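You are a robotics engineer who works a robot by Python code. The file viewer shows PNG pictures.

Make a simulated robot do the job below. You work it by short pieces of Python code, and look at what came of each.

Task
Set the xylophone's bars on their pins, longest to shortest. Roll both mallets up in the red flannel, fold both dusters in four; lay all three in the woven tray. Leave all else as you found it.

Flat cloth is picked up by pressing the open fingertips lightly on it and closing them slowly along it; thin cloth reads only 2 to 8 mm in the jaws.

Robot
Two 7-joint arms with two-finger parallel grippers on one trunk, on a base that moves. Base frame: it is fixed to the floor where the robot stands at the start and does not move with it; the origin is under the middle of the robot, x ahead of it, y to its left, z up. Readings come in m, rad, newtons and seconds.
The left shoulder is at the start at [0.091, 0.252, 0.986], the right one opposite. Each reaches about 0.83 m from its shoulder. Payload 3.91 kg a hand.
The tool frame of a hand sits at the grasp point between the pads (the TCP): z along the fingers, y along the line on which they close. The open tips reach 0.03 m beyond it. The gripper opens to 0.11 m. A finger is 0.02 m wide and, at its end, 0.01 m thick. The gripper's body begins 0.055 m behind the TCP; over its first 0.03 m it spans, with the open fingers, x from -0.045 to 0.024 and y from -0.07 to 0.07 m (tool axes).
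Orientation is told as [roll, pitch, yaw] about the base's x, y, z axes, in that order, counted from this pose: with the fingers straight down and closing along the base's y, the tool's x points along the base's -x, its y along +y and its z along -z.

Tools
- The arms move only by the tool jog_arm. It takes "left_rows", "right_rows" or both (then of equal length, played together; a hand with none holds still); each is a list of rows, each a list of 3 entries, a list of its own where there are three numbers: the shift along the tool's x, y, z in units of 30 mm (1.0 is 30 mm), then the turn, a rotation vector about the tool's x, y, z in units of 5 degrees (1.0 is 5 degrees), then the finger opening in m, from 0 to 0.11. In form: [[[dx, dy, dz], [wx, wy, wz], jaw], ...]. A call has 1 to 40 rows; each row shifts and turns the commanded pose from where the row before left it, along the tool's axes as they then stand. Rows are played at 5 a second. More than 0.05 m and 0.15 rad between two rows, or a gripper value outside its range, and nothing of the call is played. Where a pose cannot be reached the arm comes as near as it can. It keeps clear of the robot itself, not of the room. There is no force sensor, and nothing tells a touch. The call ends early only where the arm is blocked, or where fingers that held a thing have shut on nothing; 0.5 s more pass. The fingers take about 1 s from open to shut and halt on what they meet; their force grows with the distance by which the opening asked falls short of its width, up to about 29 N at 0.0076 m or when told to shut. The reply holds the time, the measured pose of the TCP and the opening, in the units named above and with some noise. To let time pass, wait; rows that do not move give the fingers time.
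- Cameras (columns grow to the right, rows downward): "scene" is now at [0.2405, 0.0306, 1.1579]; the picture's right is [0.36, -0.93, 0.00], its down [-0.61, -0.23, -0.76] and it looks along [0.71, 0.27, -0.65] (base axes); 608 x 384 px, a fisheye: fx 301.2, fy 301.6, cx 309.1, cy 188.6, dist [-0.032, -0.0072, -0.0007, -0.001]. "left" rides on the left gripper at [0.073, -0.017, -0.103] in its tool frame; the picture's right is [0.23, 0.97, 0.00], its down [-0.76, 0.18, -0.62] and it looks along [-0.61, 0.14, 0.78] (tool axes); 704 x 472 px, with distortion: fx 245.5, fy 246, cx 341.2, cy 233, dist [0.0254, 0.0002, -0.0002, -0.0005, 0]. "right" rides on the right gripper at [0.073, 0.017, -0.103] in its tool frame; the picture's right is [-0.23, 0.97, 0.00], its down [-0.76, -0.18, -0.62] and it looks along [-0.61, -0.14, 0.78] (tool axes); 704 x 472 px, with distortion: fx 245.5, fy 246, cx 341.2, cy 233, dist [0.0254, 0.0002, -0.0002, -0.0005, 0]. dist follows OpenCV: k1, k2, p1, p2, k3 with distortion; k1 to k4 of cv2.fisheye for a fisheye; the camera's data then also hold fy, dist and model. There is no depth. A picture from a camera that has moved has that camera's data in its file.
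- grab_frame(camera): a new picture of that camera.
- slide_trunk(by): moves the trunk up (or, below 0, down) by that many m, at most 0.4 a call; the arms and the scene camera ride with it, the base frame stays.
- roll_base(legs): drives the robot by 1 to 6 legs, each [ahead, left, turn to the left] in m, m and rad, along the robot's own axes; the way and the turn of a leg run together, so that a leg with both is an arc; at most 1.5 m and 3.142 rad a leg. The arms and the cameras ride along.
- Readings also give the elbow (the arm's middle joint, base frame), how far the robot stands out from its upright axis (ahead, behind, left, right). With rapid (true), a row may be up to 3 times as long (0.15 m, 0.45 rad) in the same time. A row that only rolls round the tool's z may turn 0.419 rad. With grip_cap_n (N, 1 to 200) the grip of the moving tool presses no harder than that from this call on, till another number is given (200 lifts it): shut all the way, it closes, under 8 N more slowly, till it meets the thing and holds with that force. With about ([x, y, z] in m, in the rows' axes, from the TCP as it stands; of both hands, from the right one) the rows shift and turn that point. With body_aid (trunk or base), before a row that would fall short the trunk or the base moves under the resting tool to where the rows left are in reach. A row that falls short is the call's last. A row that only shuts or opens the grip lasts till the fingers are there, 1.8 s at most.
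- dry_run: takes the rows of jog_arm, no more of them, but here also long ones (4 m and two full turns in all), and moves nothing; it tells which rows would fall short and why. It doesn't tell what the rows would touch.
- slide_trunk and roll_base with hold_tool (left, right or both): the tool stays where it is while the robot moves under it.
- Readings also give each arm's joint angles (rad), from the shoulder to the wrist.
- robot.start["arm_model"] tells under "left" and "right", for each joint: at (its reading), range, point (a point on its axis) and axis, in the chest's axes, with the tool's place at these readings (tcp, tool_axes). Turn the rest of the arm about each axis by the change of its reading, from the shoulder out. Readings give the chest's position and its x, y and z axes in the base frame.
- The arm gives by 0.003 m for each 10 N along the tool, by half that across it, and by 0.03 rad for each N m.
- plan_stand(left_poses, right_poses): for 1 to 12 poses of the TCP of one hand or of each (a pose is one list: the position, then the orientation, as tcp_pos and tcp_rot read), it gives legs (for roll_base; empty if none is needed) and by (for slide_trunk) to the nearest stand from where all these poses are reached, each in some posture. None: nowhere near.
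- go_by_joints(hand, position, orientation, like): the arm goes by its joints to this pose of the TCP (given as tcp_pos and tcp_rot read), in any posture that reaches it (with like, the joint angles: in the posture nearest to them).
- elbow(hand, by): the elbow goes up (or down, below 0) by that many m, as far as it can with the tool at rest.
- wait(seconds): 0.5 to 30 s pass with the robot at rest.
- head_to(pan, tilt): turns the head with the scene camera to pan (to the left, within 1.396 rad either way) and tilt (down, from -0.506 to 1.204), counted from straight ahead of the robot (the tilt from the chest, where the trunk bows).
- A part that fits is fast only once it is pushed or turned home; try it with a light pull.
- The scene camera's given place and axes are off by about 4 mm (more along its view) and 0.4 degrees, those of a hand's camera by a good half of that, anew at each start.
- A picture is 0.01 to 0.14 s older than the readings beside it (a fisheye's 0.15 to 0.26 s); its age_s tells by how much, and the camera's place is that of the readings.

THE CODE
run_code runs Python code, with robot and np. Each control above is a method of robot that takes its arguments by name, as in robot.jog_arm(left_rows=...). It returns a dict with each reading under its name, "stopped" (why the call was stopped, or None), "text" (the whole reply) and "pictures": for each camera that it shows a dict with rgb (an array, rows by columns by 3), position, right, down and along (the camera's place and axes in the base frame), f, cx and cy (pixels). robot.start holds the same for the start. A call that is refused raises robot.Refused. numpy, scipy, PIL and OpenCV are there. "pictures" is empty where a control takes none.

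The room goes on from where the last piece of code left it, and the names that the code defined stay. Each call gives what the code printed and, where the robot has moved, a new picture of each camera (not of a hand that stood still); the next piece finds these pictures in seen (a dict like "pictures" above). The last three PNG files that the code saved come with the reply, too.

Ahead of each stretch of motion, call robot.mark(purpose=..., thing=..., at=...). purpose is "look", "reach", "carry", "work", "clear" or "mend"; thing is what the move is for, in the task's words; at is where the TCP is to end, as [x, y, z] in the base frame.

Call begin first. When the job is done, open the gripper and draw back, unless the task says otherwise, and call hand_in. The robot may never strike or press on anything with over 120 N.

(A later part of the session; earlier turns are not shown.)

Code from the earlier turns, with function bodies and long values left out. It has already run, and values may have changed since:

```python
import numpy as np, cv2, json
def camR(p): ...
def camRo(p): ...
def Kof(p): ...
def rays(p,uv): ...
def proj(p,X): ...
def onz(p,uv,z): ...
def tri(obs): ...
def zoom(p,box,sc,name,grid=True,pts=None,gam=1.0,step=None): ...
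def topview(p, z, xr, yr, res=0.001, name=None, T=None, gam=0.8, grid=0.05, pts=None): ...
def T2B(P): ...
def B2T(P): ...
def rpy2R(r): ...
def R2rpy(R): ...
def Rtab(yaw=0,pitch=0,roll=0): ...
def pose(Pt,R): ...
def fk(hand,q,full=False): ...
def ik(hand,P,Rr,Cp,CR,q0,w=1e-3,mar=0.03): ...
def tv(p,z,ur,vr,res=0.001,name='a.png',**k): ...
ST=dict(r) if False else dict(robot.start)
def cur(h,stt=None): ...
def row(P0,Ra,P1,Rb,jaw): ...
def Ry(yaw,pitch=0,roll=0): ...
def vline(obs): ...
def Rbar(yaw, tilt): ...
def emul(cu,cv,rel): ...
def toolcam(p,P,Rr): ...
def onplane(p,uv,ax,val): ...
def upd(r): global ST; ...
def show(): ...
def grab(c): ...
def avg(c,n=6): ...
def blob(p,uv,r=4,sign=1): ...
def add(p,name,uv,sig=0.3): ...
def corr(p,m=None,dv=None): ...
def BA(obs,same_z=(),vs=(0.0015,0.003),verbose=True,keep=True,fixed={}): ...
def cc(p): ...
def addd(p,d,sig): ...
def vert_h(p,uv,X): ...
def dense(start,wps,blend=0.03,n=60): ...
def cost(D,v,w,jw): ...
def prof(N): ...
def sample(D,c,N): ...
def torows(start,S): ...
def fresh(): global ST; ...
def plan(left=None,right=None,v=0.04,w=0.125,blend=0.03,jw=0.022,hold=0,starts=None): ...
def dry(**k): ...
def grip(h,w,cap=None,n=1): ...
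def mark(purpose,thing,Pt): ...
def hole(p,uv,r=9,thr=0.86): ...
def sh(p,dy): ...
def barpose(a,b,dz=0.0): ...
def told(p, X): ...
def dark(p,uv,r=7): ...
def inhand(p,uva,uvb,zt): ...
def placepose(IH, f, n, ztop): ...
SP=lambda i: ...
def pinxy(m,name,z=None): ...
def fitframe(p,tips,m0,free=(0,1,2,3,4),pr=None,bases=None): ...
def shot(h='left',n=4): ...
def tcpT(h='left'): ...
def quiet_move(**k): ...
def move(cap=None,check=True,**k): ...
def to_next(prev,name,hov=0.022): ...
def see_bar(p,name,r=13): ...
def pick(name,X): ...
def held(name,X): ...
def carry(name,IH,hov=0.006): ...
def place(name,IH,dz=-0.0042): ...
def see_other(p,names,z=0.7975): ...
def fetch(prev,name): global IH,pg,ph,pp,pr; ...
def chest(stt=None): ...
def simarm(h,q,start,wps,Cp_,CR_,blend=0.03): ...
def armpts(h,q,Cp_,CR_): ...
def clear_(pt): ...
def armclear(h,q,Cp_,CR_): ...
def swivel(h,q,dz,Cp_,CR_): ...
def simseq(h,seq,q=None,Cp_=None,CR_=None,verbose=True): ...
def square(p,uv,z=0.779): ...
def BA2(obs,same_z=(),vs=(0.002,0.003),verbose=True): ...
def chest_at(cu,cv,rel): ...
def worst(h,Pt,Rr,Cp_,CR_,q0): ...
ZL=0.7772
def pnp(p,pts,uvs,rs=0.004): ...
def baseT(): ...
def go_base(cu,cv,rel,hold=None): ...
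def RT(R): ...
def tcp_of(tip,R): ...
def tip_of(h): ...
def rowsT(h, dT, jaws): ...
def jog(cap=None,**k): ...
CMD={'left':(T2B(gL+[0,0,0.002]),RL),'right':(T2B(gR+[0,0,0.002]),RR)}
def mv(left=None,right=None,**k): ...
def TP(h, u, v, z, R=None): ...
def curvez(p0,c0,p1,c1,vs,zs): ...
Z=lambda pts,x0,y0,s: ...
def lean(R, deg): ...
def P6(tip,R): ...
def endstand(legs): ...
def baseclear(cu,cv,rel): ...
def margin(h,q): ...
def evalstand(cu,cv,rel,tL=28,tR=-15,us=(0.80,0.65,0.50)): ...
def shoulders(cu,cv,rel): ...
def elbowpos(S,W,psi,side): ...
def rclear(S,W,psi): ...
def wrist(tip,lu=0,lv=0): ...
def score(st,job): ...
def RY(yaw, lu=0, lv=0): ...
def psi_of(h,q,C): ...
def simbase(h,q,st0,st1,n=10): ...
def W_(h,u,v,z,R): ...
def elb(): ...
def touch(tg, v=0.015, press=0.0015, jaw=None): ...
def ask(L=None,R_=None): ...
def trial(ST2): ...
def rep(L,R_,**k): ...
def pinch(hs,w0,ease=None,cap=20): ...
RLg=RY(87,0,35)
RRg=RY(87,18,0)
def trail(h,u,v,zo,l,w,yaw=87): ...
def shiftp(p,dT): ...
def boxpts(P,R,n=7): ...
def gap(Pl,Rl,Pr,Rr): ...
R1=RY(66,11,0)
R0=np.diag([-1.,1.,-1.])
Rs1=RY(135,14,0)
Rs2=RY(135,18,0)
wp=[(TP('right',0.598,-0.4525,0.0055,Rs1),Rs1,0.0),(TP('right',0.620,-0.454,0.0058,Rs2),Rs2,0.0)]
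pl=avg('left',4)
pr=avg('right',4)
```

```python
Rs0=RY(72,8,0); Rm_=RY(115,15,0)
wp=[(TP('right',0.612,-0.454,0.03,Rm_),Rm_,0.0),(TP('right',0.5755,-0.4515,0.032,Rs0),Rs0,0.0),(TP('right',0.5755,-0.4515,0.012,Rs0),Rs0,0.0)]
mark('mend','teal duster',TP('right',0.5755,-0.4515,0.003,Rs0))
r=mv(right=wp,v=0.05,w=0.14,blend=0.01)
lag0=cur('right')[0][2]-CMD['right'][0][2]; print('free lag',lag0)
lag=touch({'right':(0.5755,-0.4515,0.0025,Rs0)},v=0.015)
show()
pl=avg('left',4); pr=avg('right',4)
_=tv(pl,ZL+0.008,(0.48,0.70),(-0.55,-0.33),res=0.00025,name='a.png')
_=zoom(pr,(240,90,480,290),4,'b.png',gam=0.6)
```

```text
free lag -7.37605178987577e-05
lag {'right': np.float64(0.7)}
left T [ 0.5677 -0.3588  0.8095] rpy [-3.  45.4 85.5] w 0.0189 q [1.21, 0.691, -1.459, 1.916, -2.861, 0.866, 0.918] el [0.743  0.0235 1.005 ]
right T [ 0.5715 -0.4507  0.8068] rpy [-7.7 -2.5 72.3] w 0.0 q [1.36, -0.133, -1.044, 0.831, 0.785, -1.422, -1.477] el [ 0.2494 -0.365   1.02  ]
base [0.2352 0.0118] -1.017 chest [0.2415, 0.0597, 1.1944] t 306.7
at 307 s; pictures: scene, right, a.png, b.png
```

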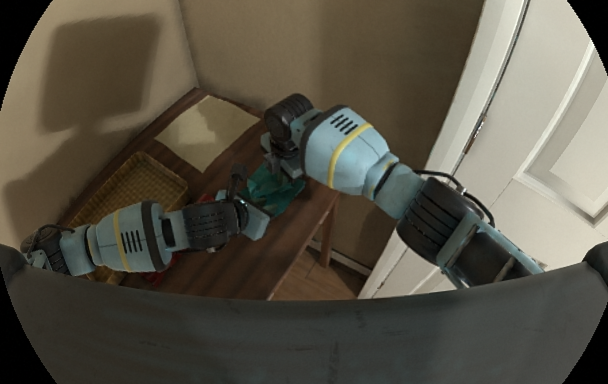

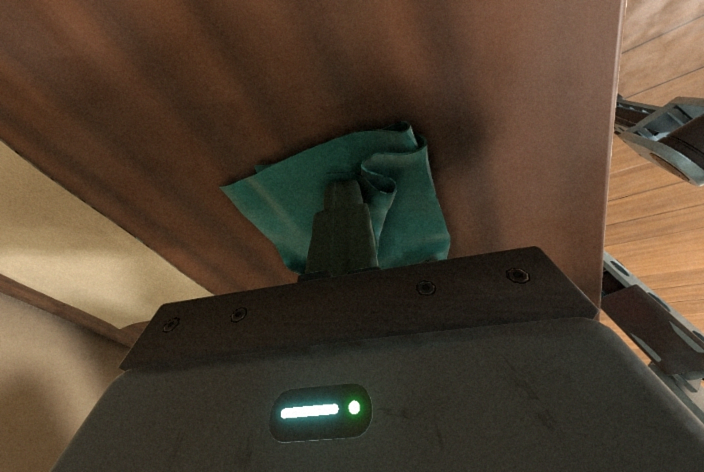

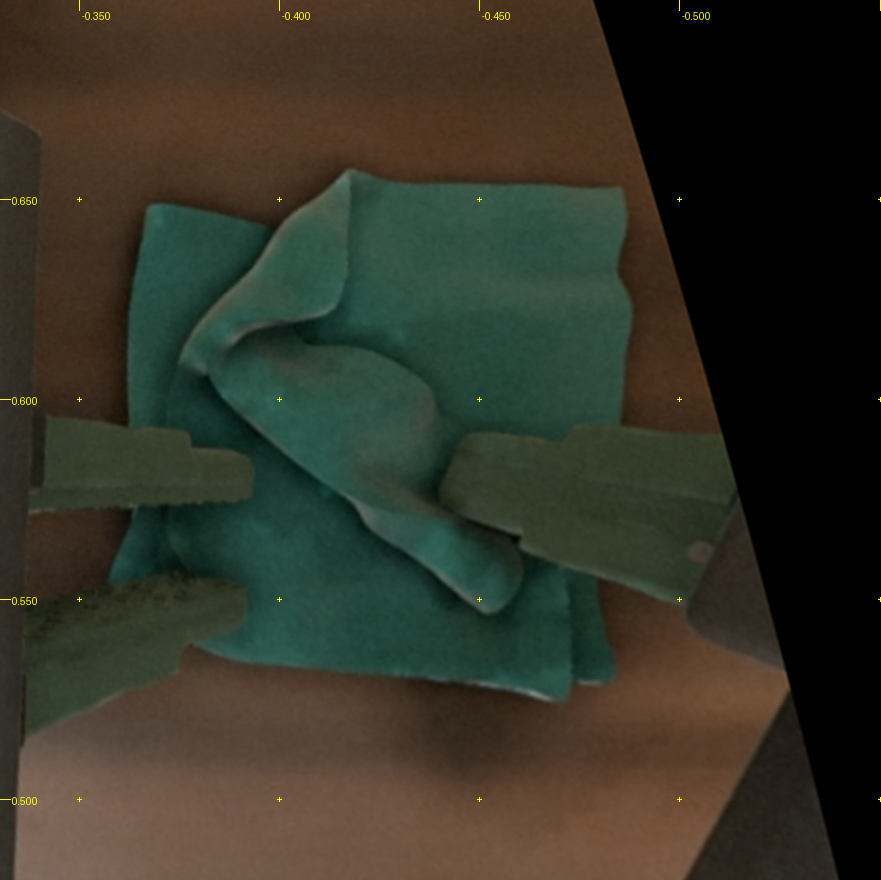

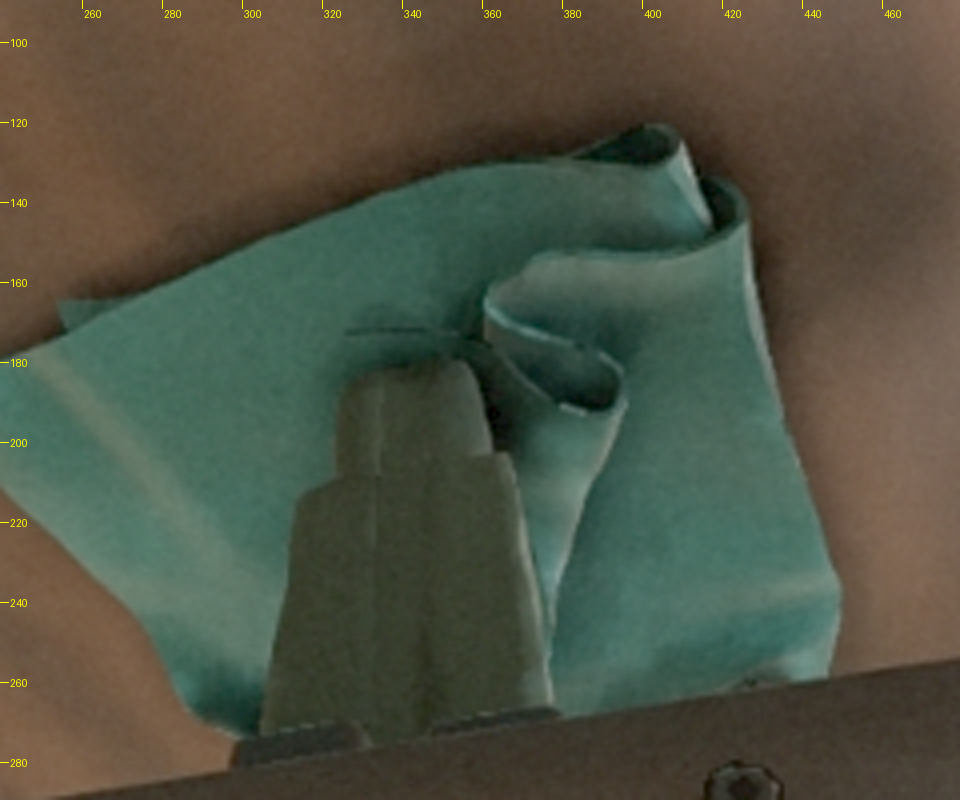

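```python
Rs1=RY(74,9,0); Rs2=RY(80,14,0)
wp=[(TP('right',0.580,-0.452,0.0016,Rs1),Rs1,0.0),(TP('right',0.602,-0.454,0.0022,Rs2),Rs2,0.0)]
mark('mend','teal duster',wp[-1][0])
r=mv(right=wp,v=0.02)
show(); print('lag',cur('right')[0][2]-CMD['right'][0][2])
pl=avg('left',4); pr=avg('right',4)
_=tv(pl,ZL+0.008,(0.48,0.70),(-0.55,-0.33),res=0.00025,name='a.png')
_=zoom(pr,(260,90,520,290),4,'b.png',gam=0.6)
```

```text
left T [ 0.5678 -0.3589  0.8095] rpy [-3.  45.5 85.5] w 0.0189 q [1.21, 0.691, -1.459, 1.916, -2.861, 0.866, 0.918] el [0.743  0.0235 1.005 ]
right T [ 0.5944 -0.4535  0.8059] rpy [-13.4  -2.4  80.1] w 0.0 q [1.37, -0.162, -1.035, 0.759, 0.806, -1.302, -1.646] el [ 0.258  -0.3604  1.025 ]
base [0.2352 0.0118] -1.017 chest [0.2415, 0.0598, 1.1944] t 307.6
lag 0.000721415287575411
at 308 s; pictures: scene, right, a.png, b.png
```

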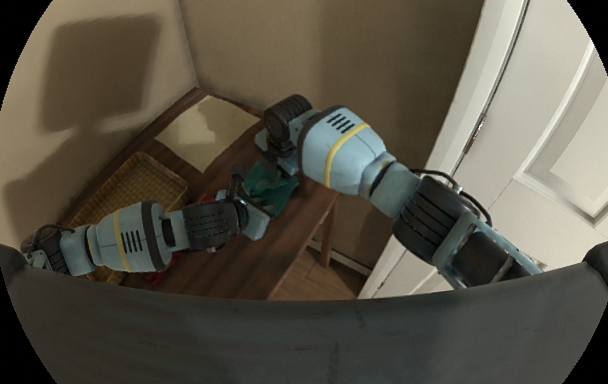

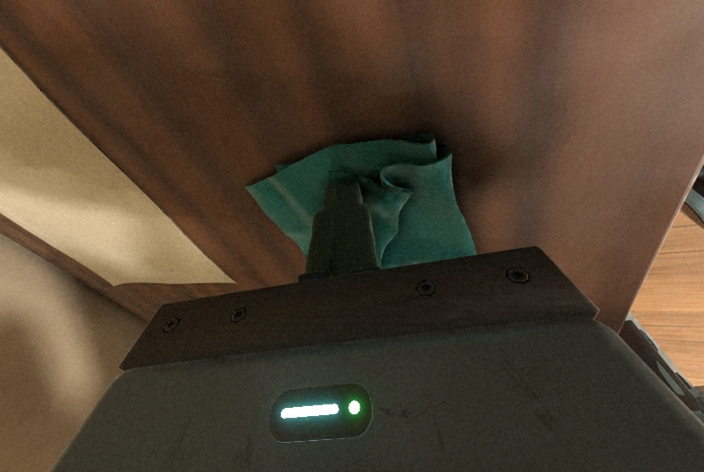

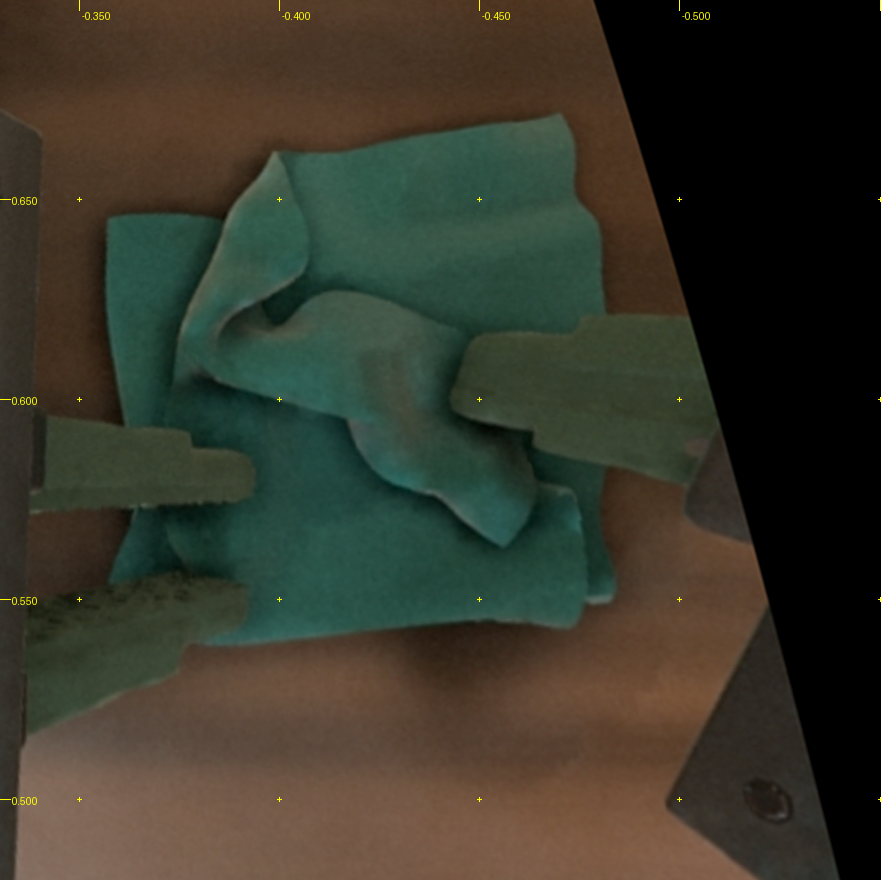

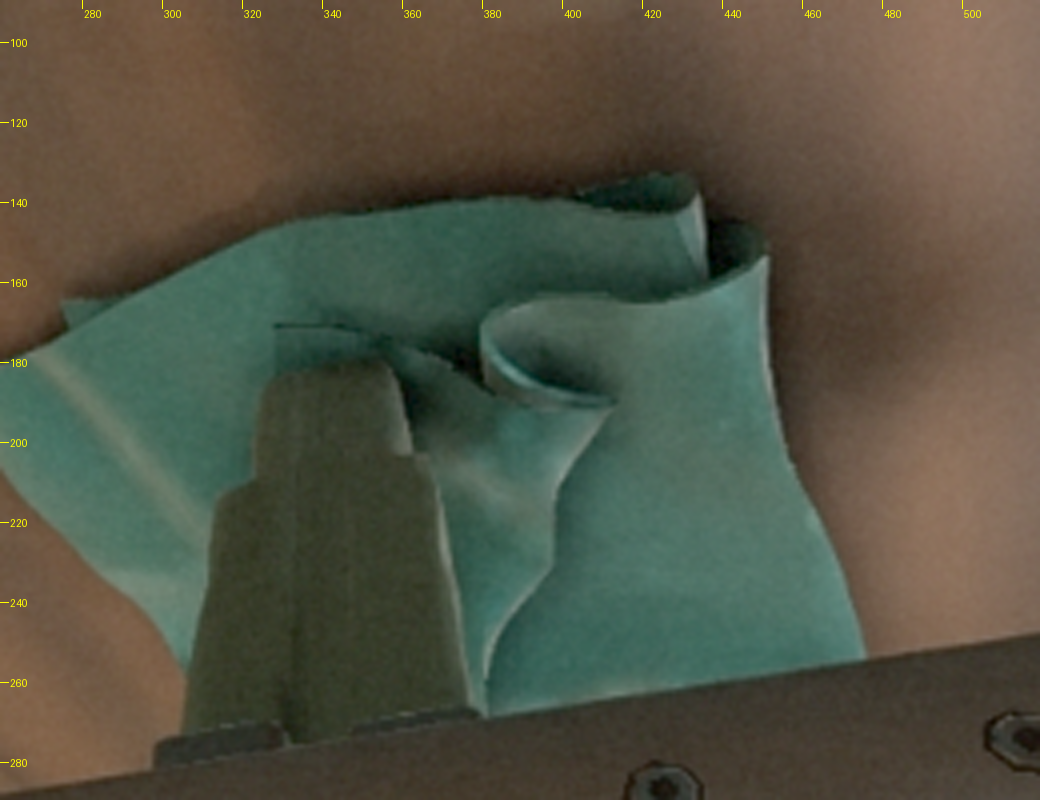

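```python
Rh=RY(40,28,0)
wr=[(TP('right',0.602,-0.458,0.03,RY(78,15,0)),RY(78,15,0),0.0),(TP('right',0.62,-0.50,0.10,RY(62,22,0)),RY(62,22,0),0.012),(TP('right',0.66,-0.52,0.19,Rh),Rh,0.027)]
_=simseq('right',[(x[0],x[1]) for x in wr]); _=dry(right=wr,v=0.06)
for z in (0.006,0.012):
    print(z,'L',B2T(onz(pl,np.array([[338,62]],float),ZL+z))[:,:2].round(3).tolist())
print(B2T(onz(pr,np.array([[328,171],[413,190],[380,175],[450,155]],float),0.774+0.006))[:,:2].round(3))
RLs=RY(90,0,32)
print(gap(TP('left',0.577,-0.462,0.006,RLs),RLs,wr[-1][0],Rh))
_=simseq('left',[W_('left',0.577,-0.462,0.03,RLs),W_('left',0.60,-0.462,0.005,RLs)])
```

```text
r [ 0.594 -0.458  0.833] q [ 1.38 -0.12 -1.01  0.86  0.81 -1.35 -1.59] el [ 0.25 -0.37  1.03] clear 0.079 err 0.000
r [ 0.609 -0.5    0.902] q [ 1.47 -0.11 -0.88  0.84  0.84 -1.35 -1.4 ] el [ 0.25 -0.39  1.05] clear 0.055 err 0.000
r [ 0.646 -0.52   0.99 ] q [ 1.65 -0.21 -0.75  0.64  0.86 -1.34 -1.1 ] el [ 0.28 -0.38  1.12] clear 0.055 err 0.000
9 rows: every row is in reach
0.006 L [[0.58, -0.47]]
0.012 L [[0.58, -0.465]]
[[ 0.601 -0.472]
 [ 0.559 -0.447]
 [ 0.574 -0.461]
 [ 0.539 -0.462]]
(np.float64(0.044), array([ 0.564, -0.482,  1.009]))
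l [ 0.577 -0.446  0.836] q [ 1.34  0.43 -1.31  1.56 -2.41  1.08  0.59] el [ 0.71 -0.07  1.02] clear 0.247 err 0.000
l [ 0.6   -0.446  0.811] q [ 1.32  0.44 -1.31  1.49 -2.39  1.    0.53] el [ 0.71 -0.06  1.01] clear 0.247 err 0.000
at 308 s; pictures: scene
```

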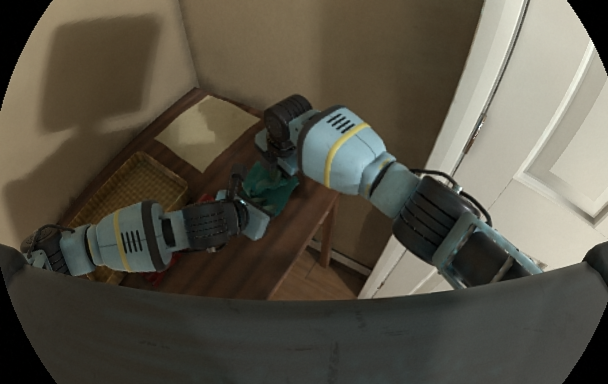

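```python
wl=[(TP('left',0.568,-0.378,0.032,RY(87,0,43)),RY(87,0,43),0.02),(TP('left',0.573,-0.40,0.036,RY(88,0,40)),RY(88,0,40),0.028),(TP('left',0.578,-0.452,0.033,RLs),RLs,0.038)]
mark('mend','teal duster',wl[-1][0])
r=mv(left=wl,right=wr,v=0.06,blend=0.015)
show()
pl=avg('left',4); pr=avg('right',4)
_=tv(pl,ZL+0.008,(0.49,0.71),(-0.55,-0.33),res=0.00025,name='a.png')
_=zoom(pl,(200,60,480,280),4,'b.png',gam=0.6)
_=tv(pr,0.774+0.008,(0.49,0.71),(-0.55,-0.33),res=0.00025,name='c.png')
```

```text
left T [ 0.5773 -0.4362  0.8396] rpy [ 0.1 32.  90.1] w 0.0358 q [1.442, 0.475, -1.45, 1.616, -2.367, 1.025, 0.698] el [ 0.7227 -0.0665  1.042 ]
right T [ 0.6464 -0.5195  0.9902] rpy [-18.6 -21.1  43.7] w 0.0262 q [1.646, -0.218, -0.733, 0.63, 0.848, -1.342, -1.114] el [ 0.285  -0.3812  1.1159]
base [0.2352 0.0118] -1.017 chest [0.2418, 0.0593, 1.195] t 309.9
at 310 s; pictures: scene, right, left, a.png, b.png, c.png
```

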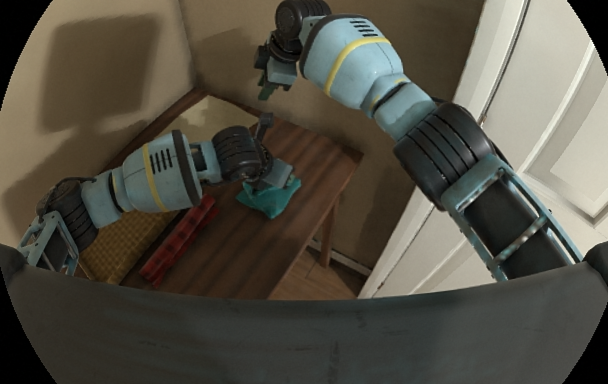

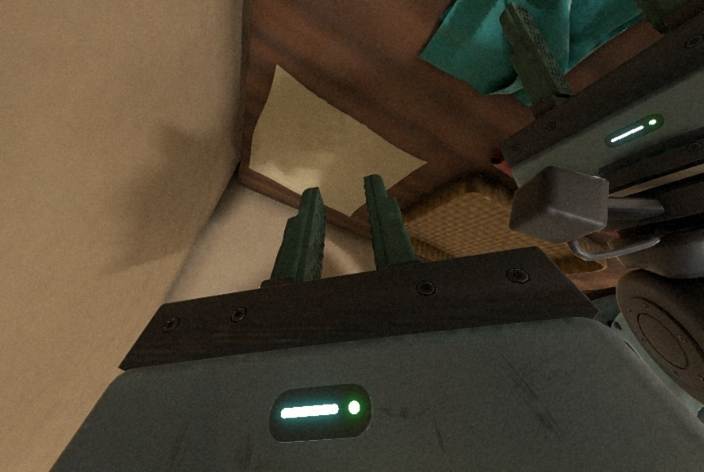

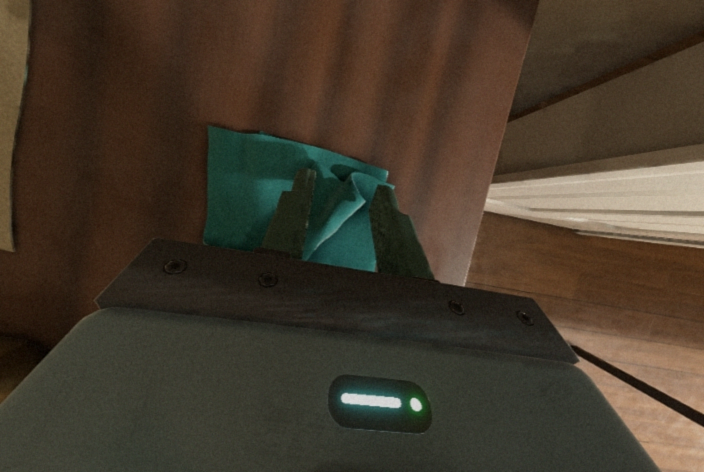

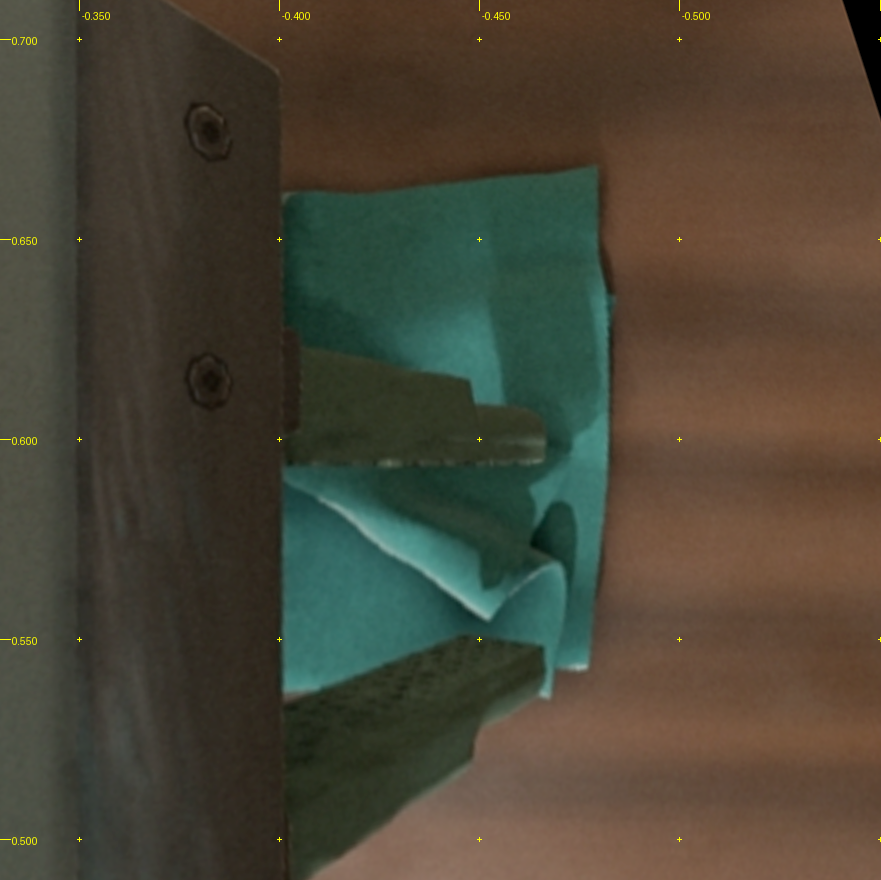

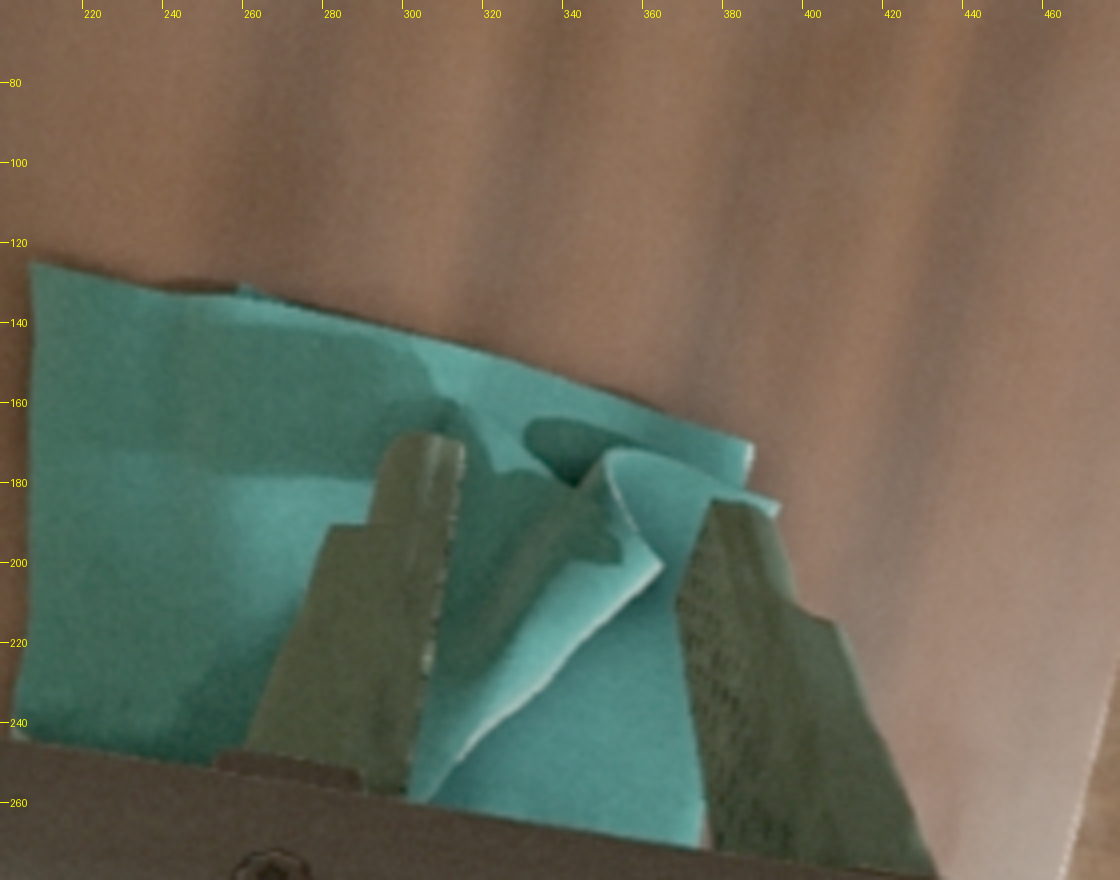

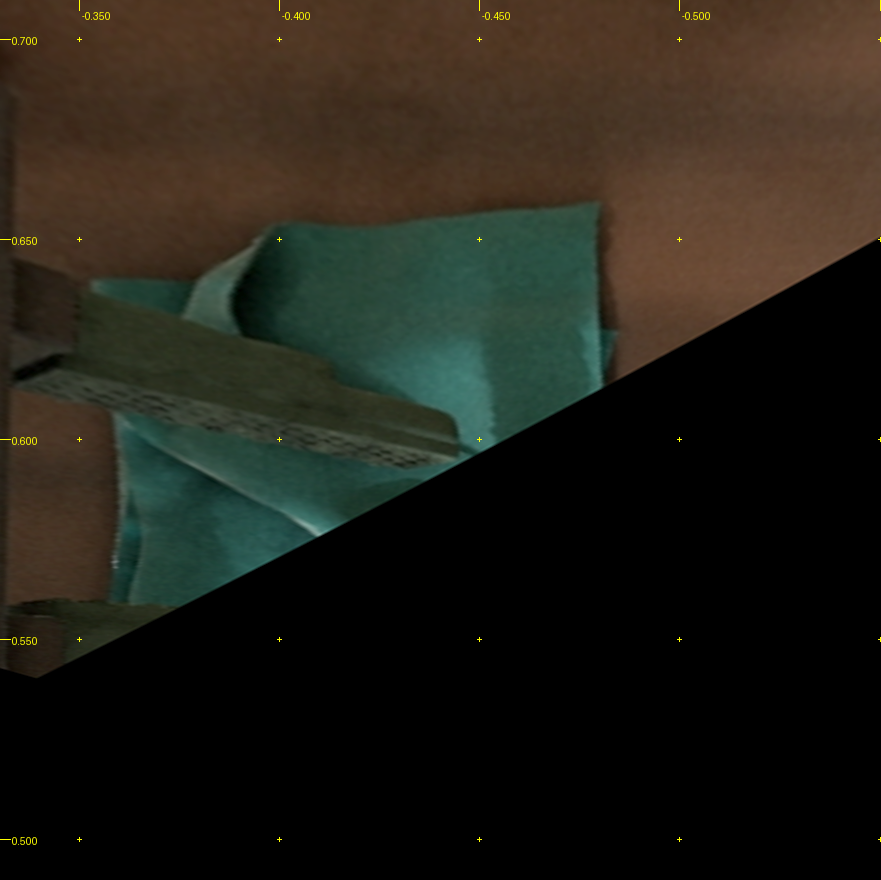

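```python
mark('mend','teal duster',TP('left',0.591,-0.4555,0.006,RLs))
r=mv(left=[(TP('left',0.569,-0.4555,0.028,RLs),RLs,0.036),(TP('left',0.569,-0.4555,0.0062,RLs),RLs,0.036)],v=0.025,blend=0.004)
lag=cur('left')[0][2]-CMD['left'][0][2]; print('lag',lag)
z=0.0062
if lag<0.001:
    z=0.0047; _=touch({'left':(0.569,-0.4555,z,RLs)})
p0=avg('left',3); _=zoom(p0,(240,100,460,280),4,'c.png',gam=0.6)
r=mv(left=[(TP('left',0.569+0.023,-0.4555,z,RLs),RLs,0.082)],v=0.02,jw=0.008)
show(); print('lag',cur('left')[0][2]-CMD['left'][0][2])
pl=avg('left',4)
_=tv(pl,ZL+0.006,(0.49,0.71),(-0.55,-0.33),res=0.00025,name='a.png')
_=zoom(pl,(180,80,500,290),4,'b.png',gam=0.6)
```

```text
lag 0.0011643946651386239
left T [ 0.5916 -0.4394  0.8125] rpy [ 0.1 32.1 90. ] w 0.0797 q [1.405, 0.468, -1.454, 1.532, -2.372, 0.953, 0.648] el [ 0.7195 -0.0635  1.0319]
right T [ 0.6463 -0.5198  0.9904] rpy [-18.7 -21.   43.8] w 0.0262 q [1.646, -0.218, -0.733, 0.63, 0.848, -1.342, -1.115] el [ 0.285  -0.3812  1.1159]
base [0.2352 0.0118] -1.017 chest [0.2419, 0.0594, 1.195] t 313.6
lag 0.0007643946651386679
at 314 s; pictures: scene, left, c.png, a.png, b.png
```

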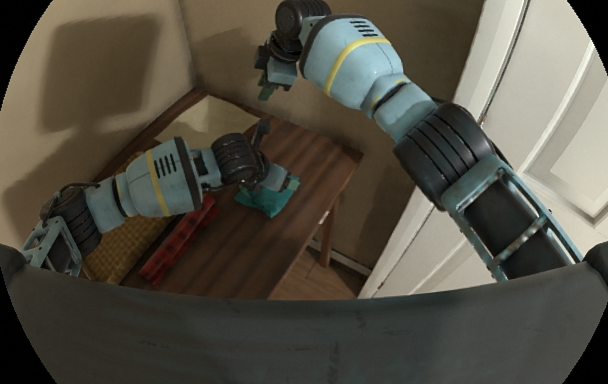

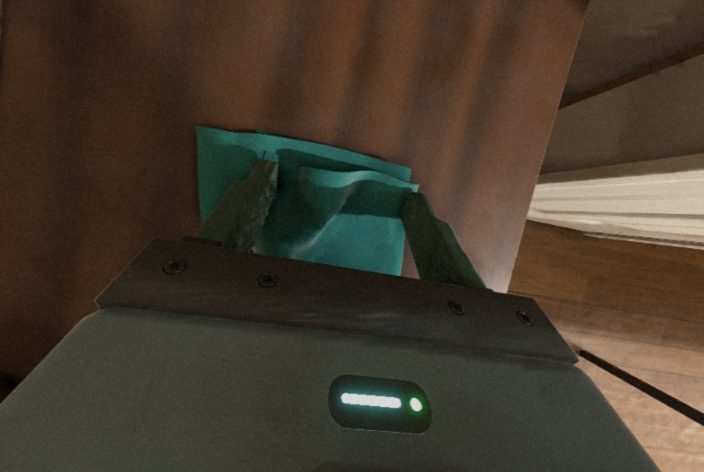

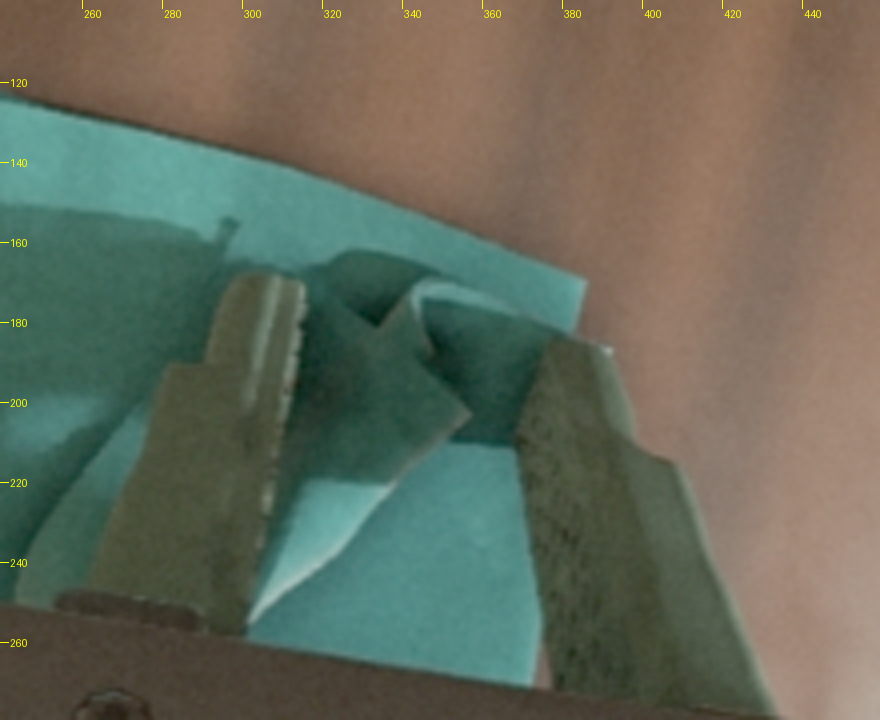

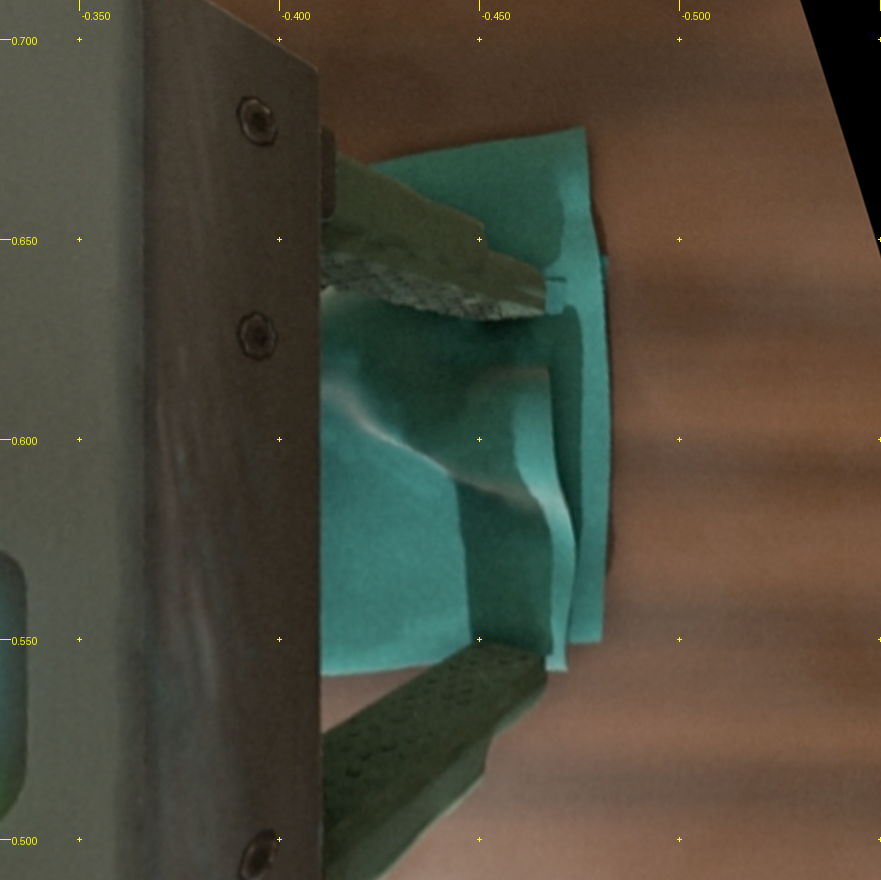

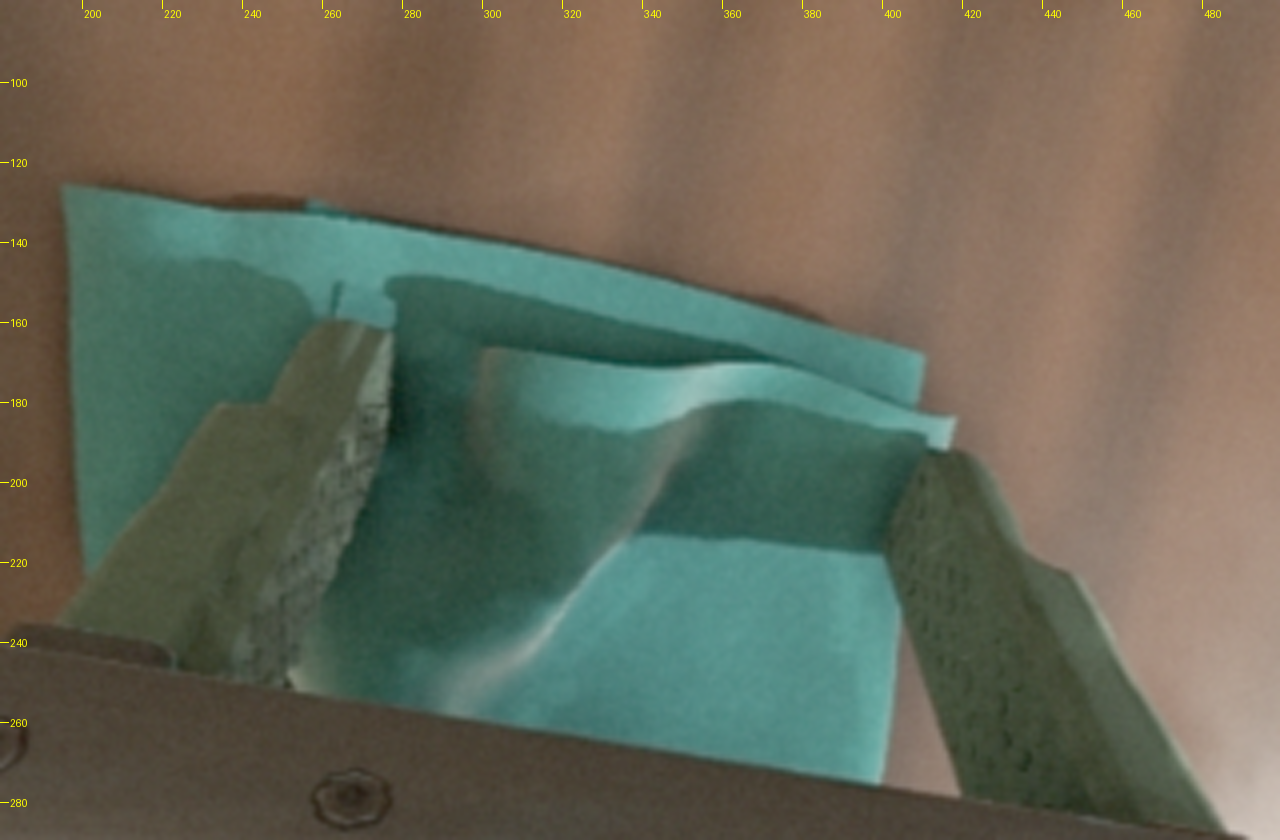

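```python
mark('mend','teal duster',TP('left',0.599,-0.4555,0.0057,RLs))
r=mv(left=[(TP('left',0.599,-0.4555,0.0055,RLs),RLs,0.094)],v=0.02,jw=0.008)
p0=avg('left',3); _=zoom(p0,(170,80,500,290),3,'c.png',gam=0.6)
mark('mend','teal duster',TP('left',0.605,-0.385,0.045,RLs))
r=mv(left=[(TP('left',0.599,-0.452,0.04,RLs),RLs,0.094),(TP('left',0.605,-0.385,0.045,RLs),RLs,0.04)],v=0.05,blend=0.015)
show()
pl=avg('left',4)
_=tv(pl,ZL+0.008,(0.49,0.71),(-0.55,-0.33),res=0.00025,name='a.png')
_=zoom(pl,(180,40,480,270),4,'b.png',gam=0.6)
```

```text
left T [ 0.6049 -0.3689  0.8518] rpy [ 0.1 32.2 90. ] w 0.0509 q [1.415, 0.695, -1.445, 1.871, -2.386, 1.038, 0.737] el [ 0.7609 -0.0038  1.052 ]
right T [ 0.6462 -0.5201  0.9901] rpy [-18.8 -21.   43.3] w 0.0262 q [1.644, -0.215, -0.735, 0.641, 0.845, -1.342, -1.103] el [ 0.2845 -0.3821  1.114 ]
base [0.2352 0.0118] -1.017 chest [0.242, 0.0592, 1.1947] t 316.2
at 316 s; pictures: scene, left, c.png, a.png, b.png
```

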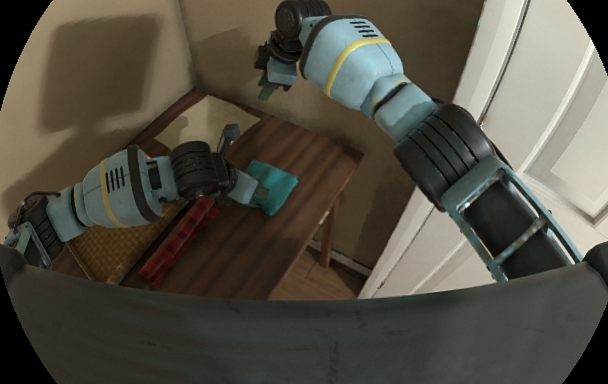

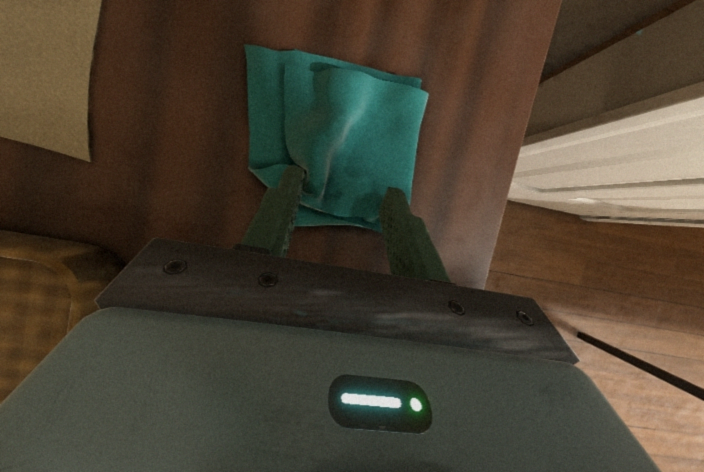

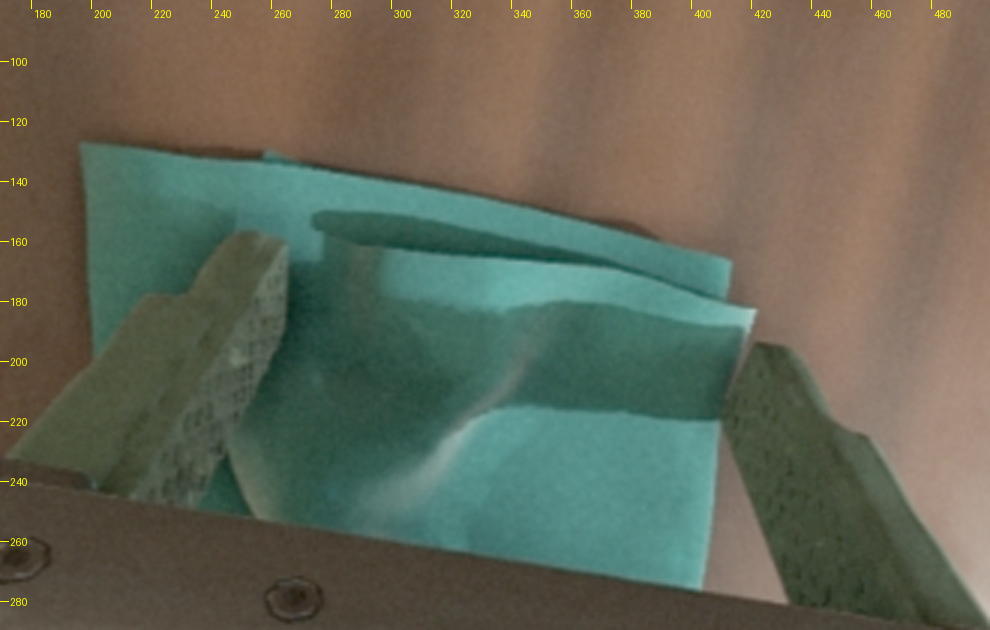

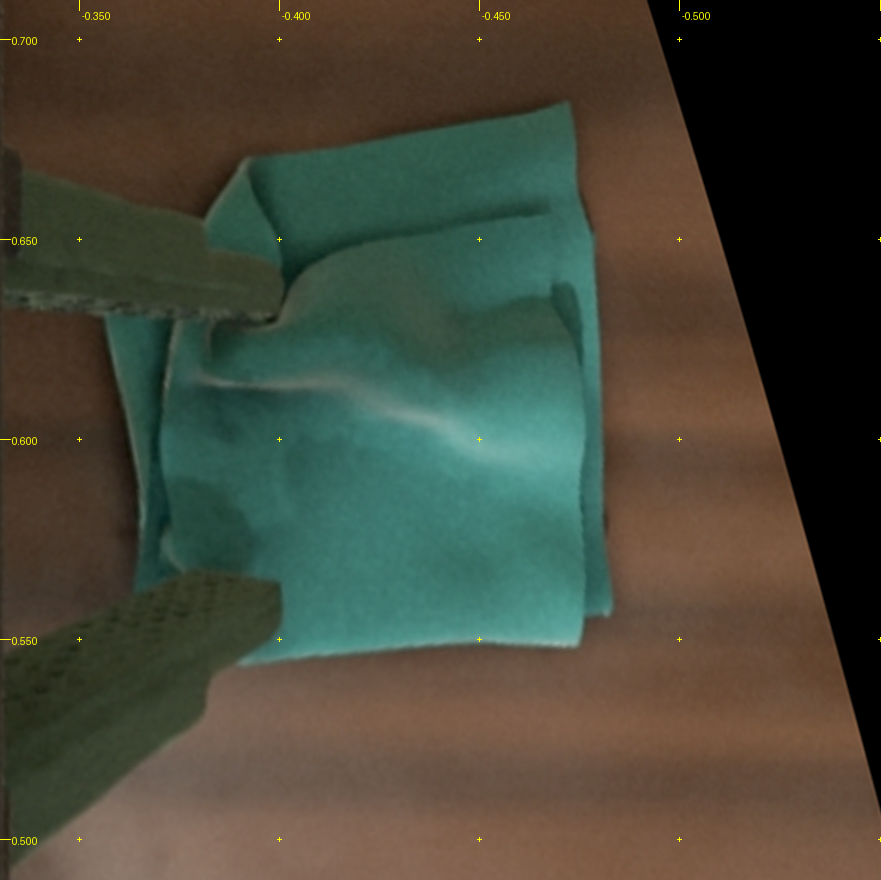

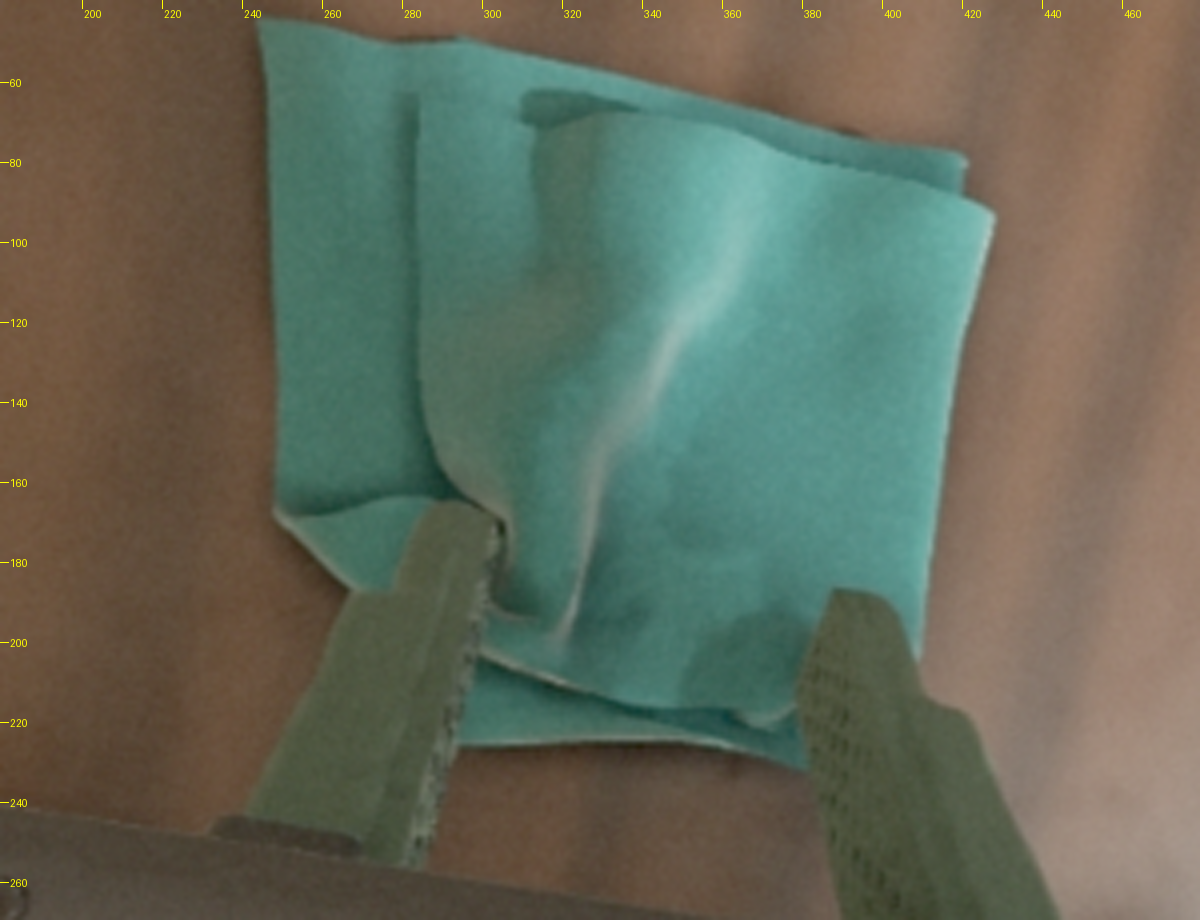

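```python
RLd=RY(90,3,32)
mark('mend','teal duster',TP('left',0.623,-0.389,0.0083,RLd))
r=mv(left=[(TP('left',0.594,-0.389,0.036,RLd),RLd,0.030),(TP('left',0.594,-0.3895,0.0066,RLd),RLd,0.030)],v=0.03,blend=0.004)
print('lag',cur('left')[0][2]-CMD['left'][0][2])
p0=avg('left',3); _=zoom(p0,(200,60,480,270),3,'c.png',gam=0.6)
r=mv(left=[(TP('left',0.594+0.0265,-0.3895,0.0079,RLd),RLd,0.086)],v=0.025,jw=0.010)
show(); print('lag',cur('left')[0][2]-CMD['left'][0][2])
pl=avg('left',4); pr=avg('right',4)
_=tv(pl,ZL+0.006,(0.49,0.71),(-0.55,-0.33),res=0.00025,name='a.png')
_=zoom(pr,(400,0,704,160),4,'b.png',gam=0.6)
```

```text
lag 0.0004990288343170723
left T [ 0.6182 -0.3736  0.8143] rpy [-2.9 32.2 90.1] w 0.0835 q [1.375, 0.665, -1.482, 1.78, -2.477, 0.993, 0.756] el [ 0.7525 -0.0067  1.0388]
right T [ 0.6462 -0.52    0.9903] rpy [-18.8 -21.   43.3] w 0.0262 q [1.644, -0.215, -0.735, 0.642, 0.845, -1.344, -1.101] el [ 0.2845 -0.3821  1.114 ]
base [0.2352 0.0118] -1.017 chest [0.242, 0.0592, 1.1942] t 319.8
lag 0.0008990288343171393
at 320 s; pictures: scene, left, c.png, a.png, b.png
```

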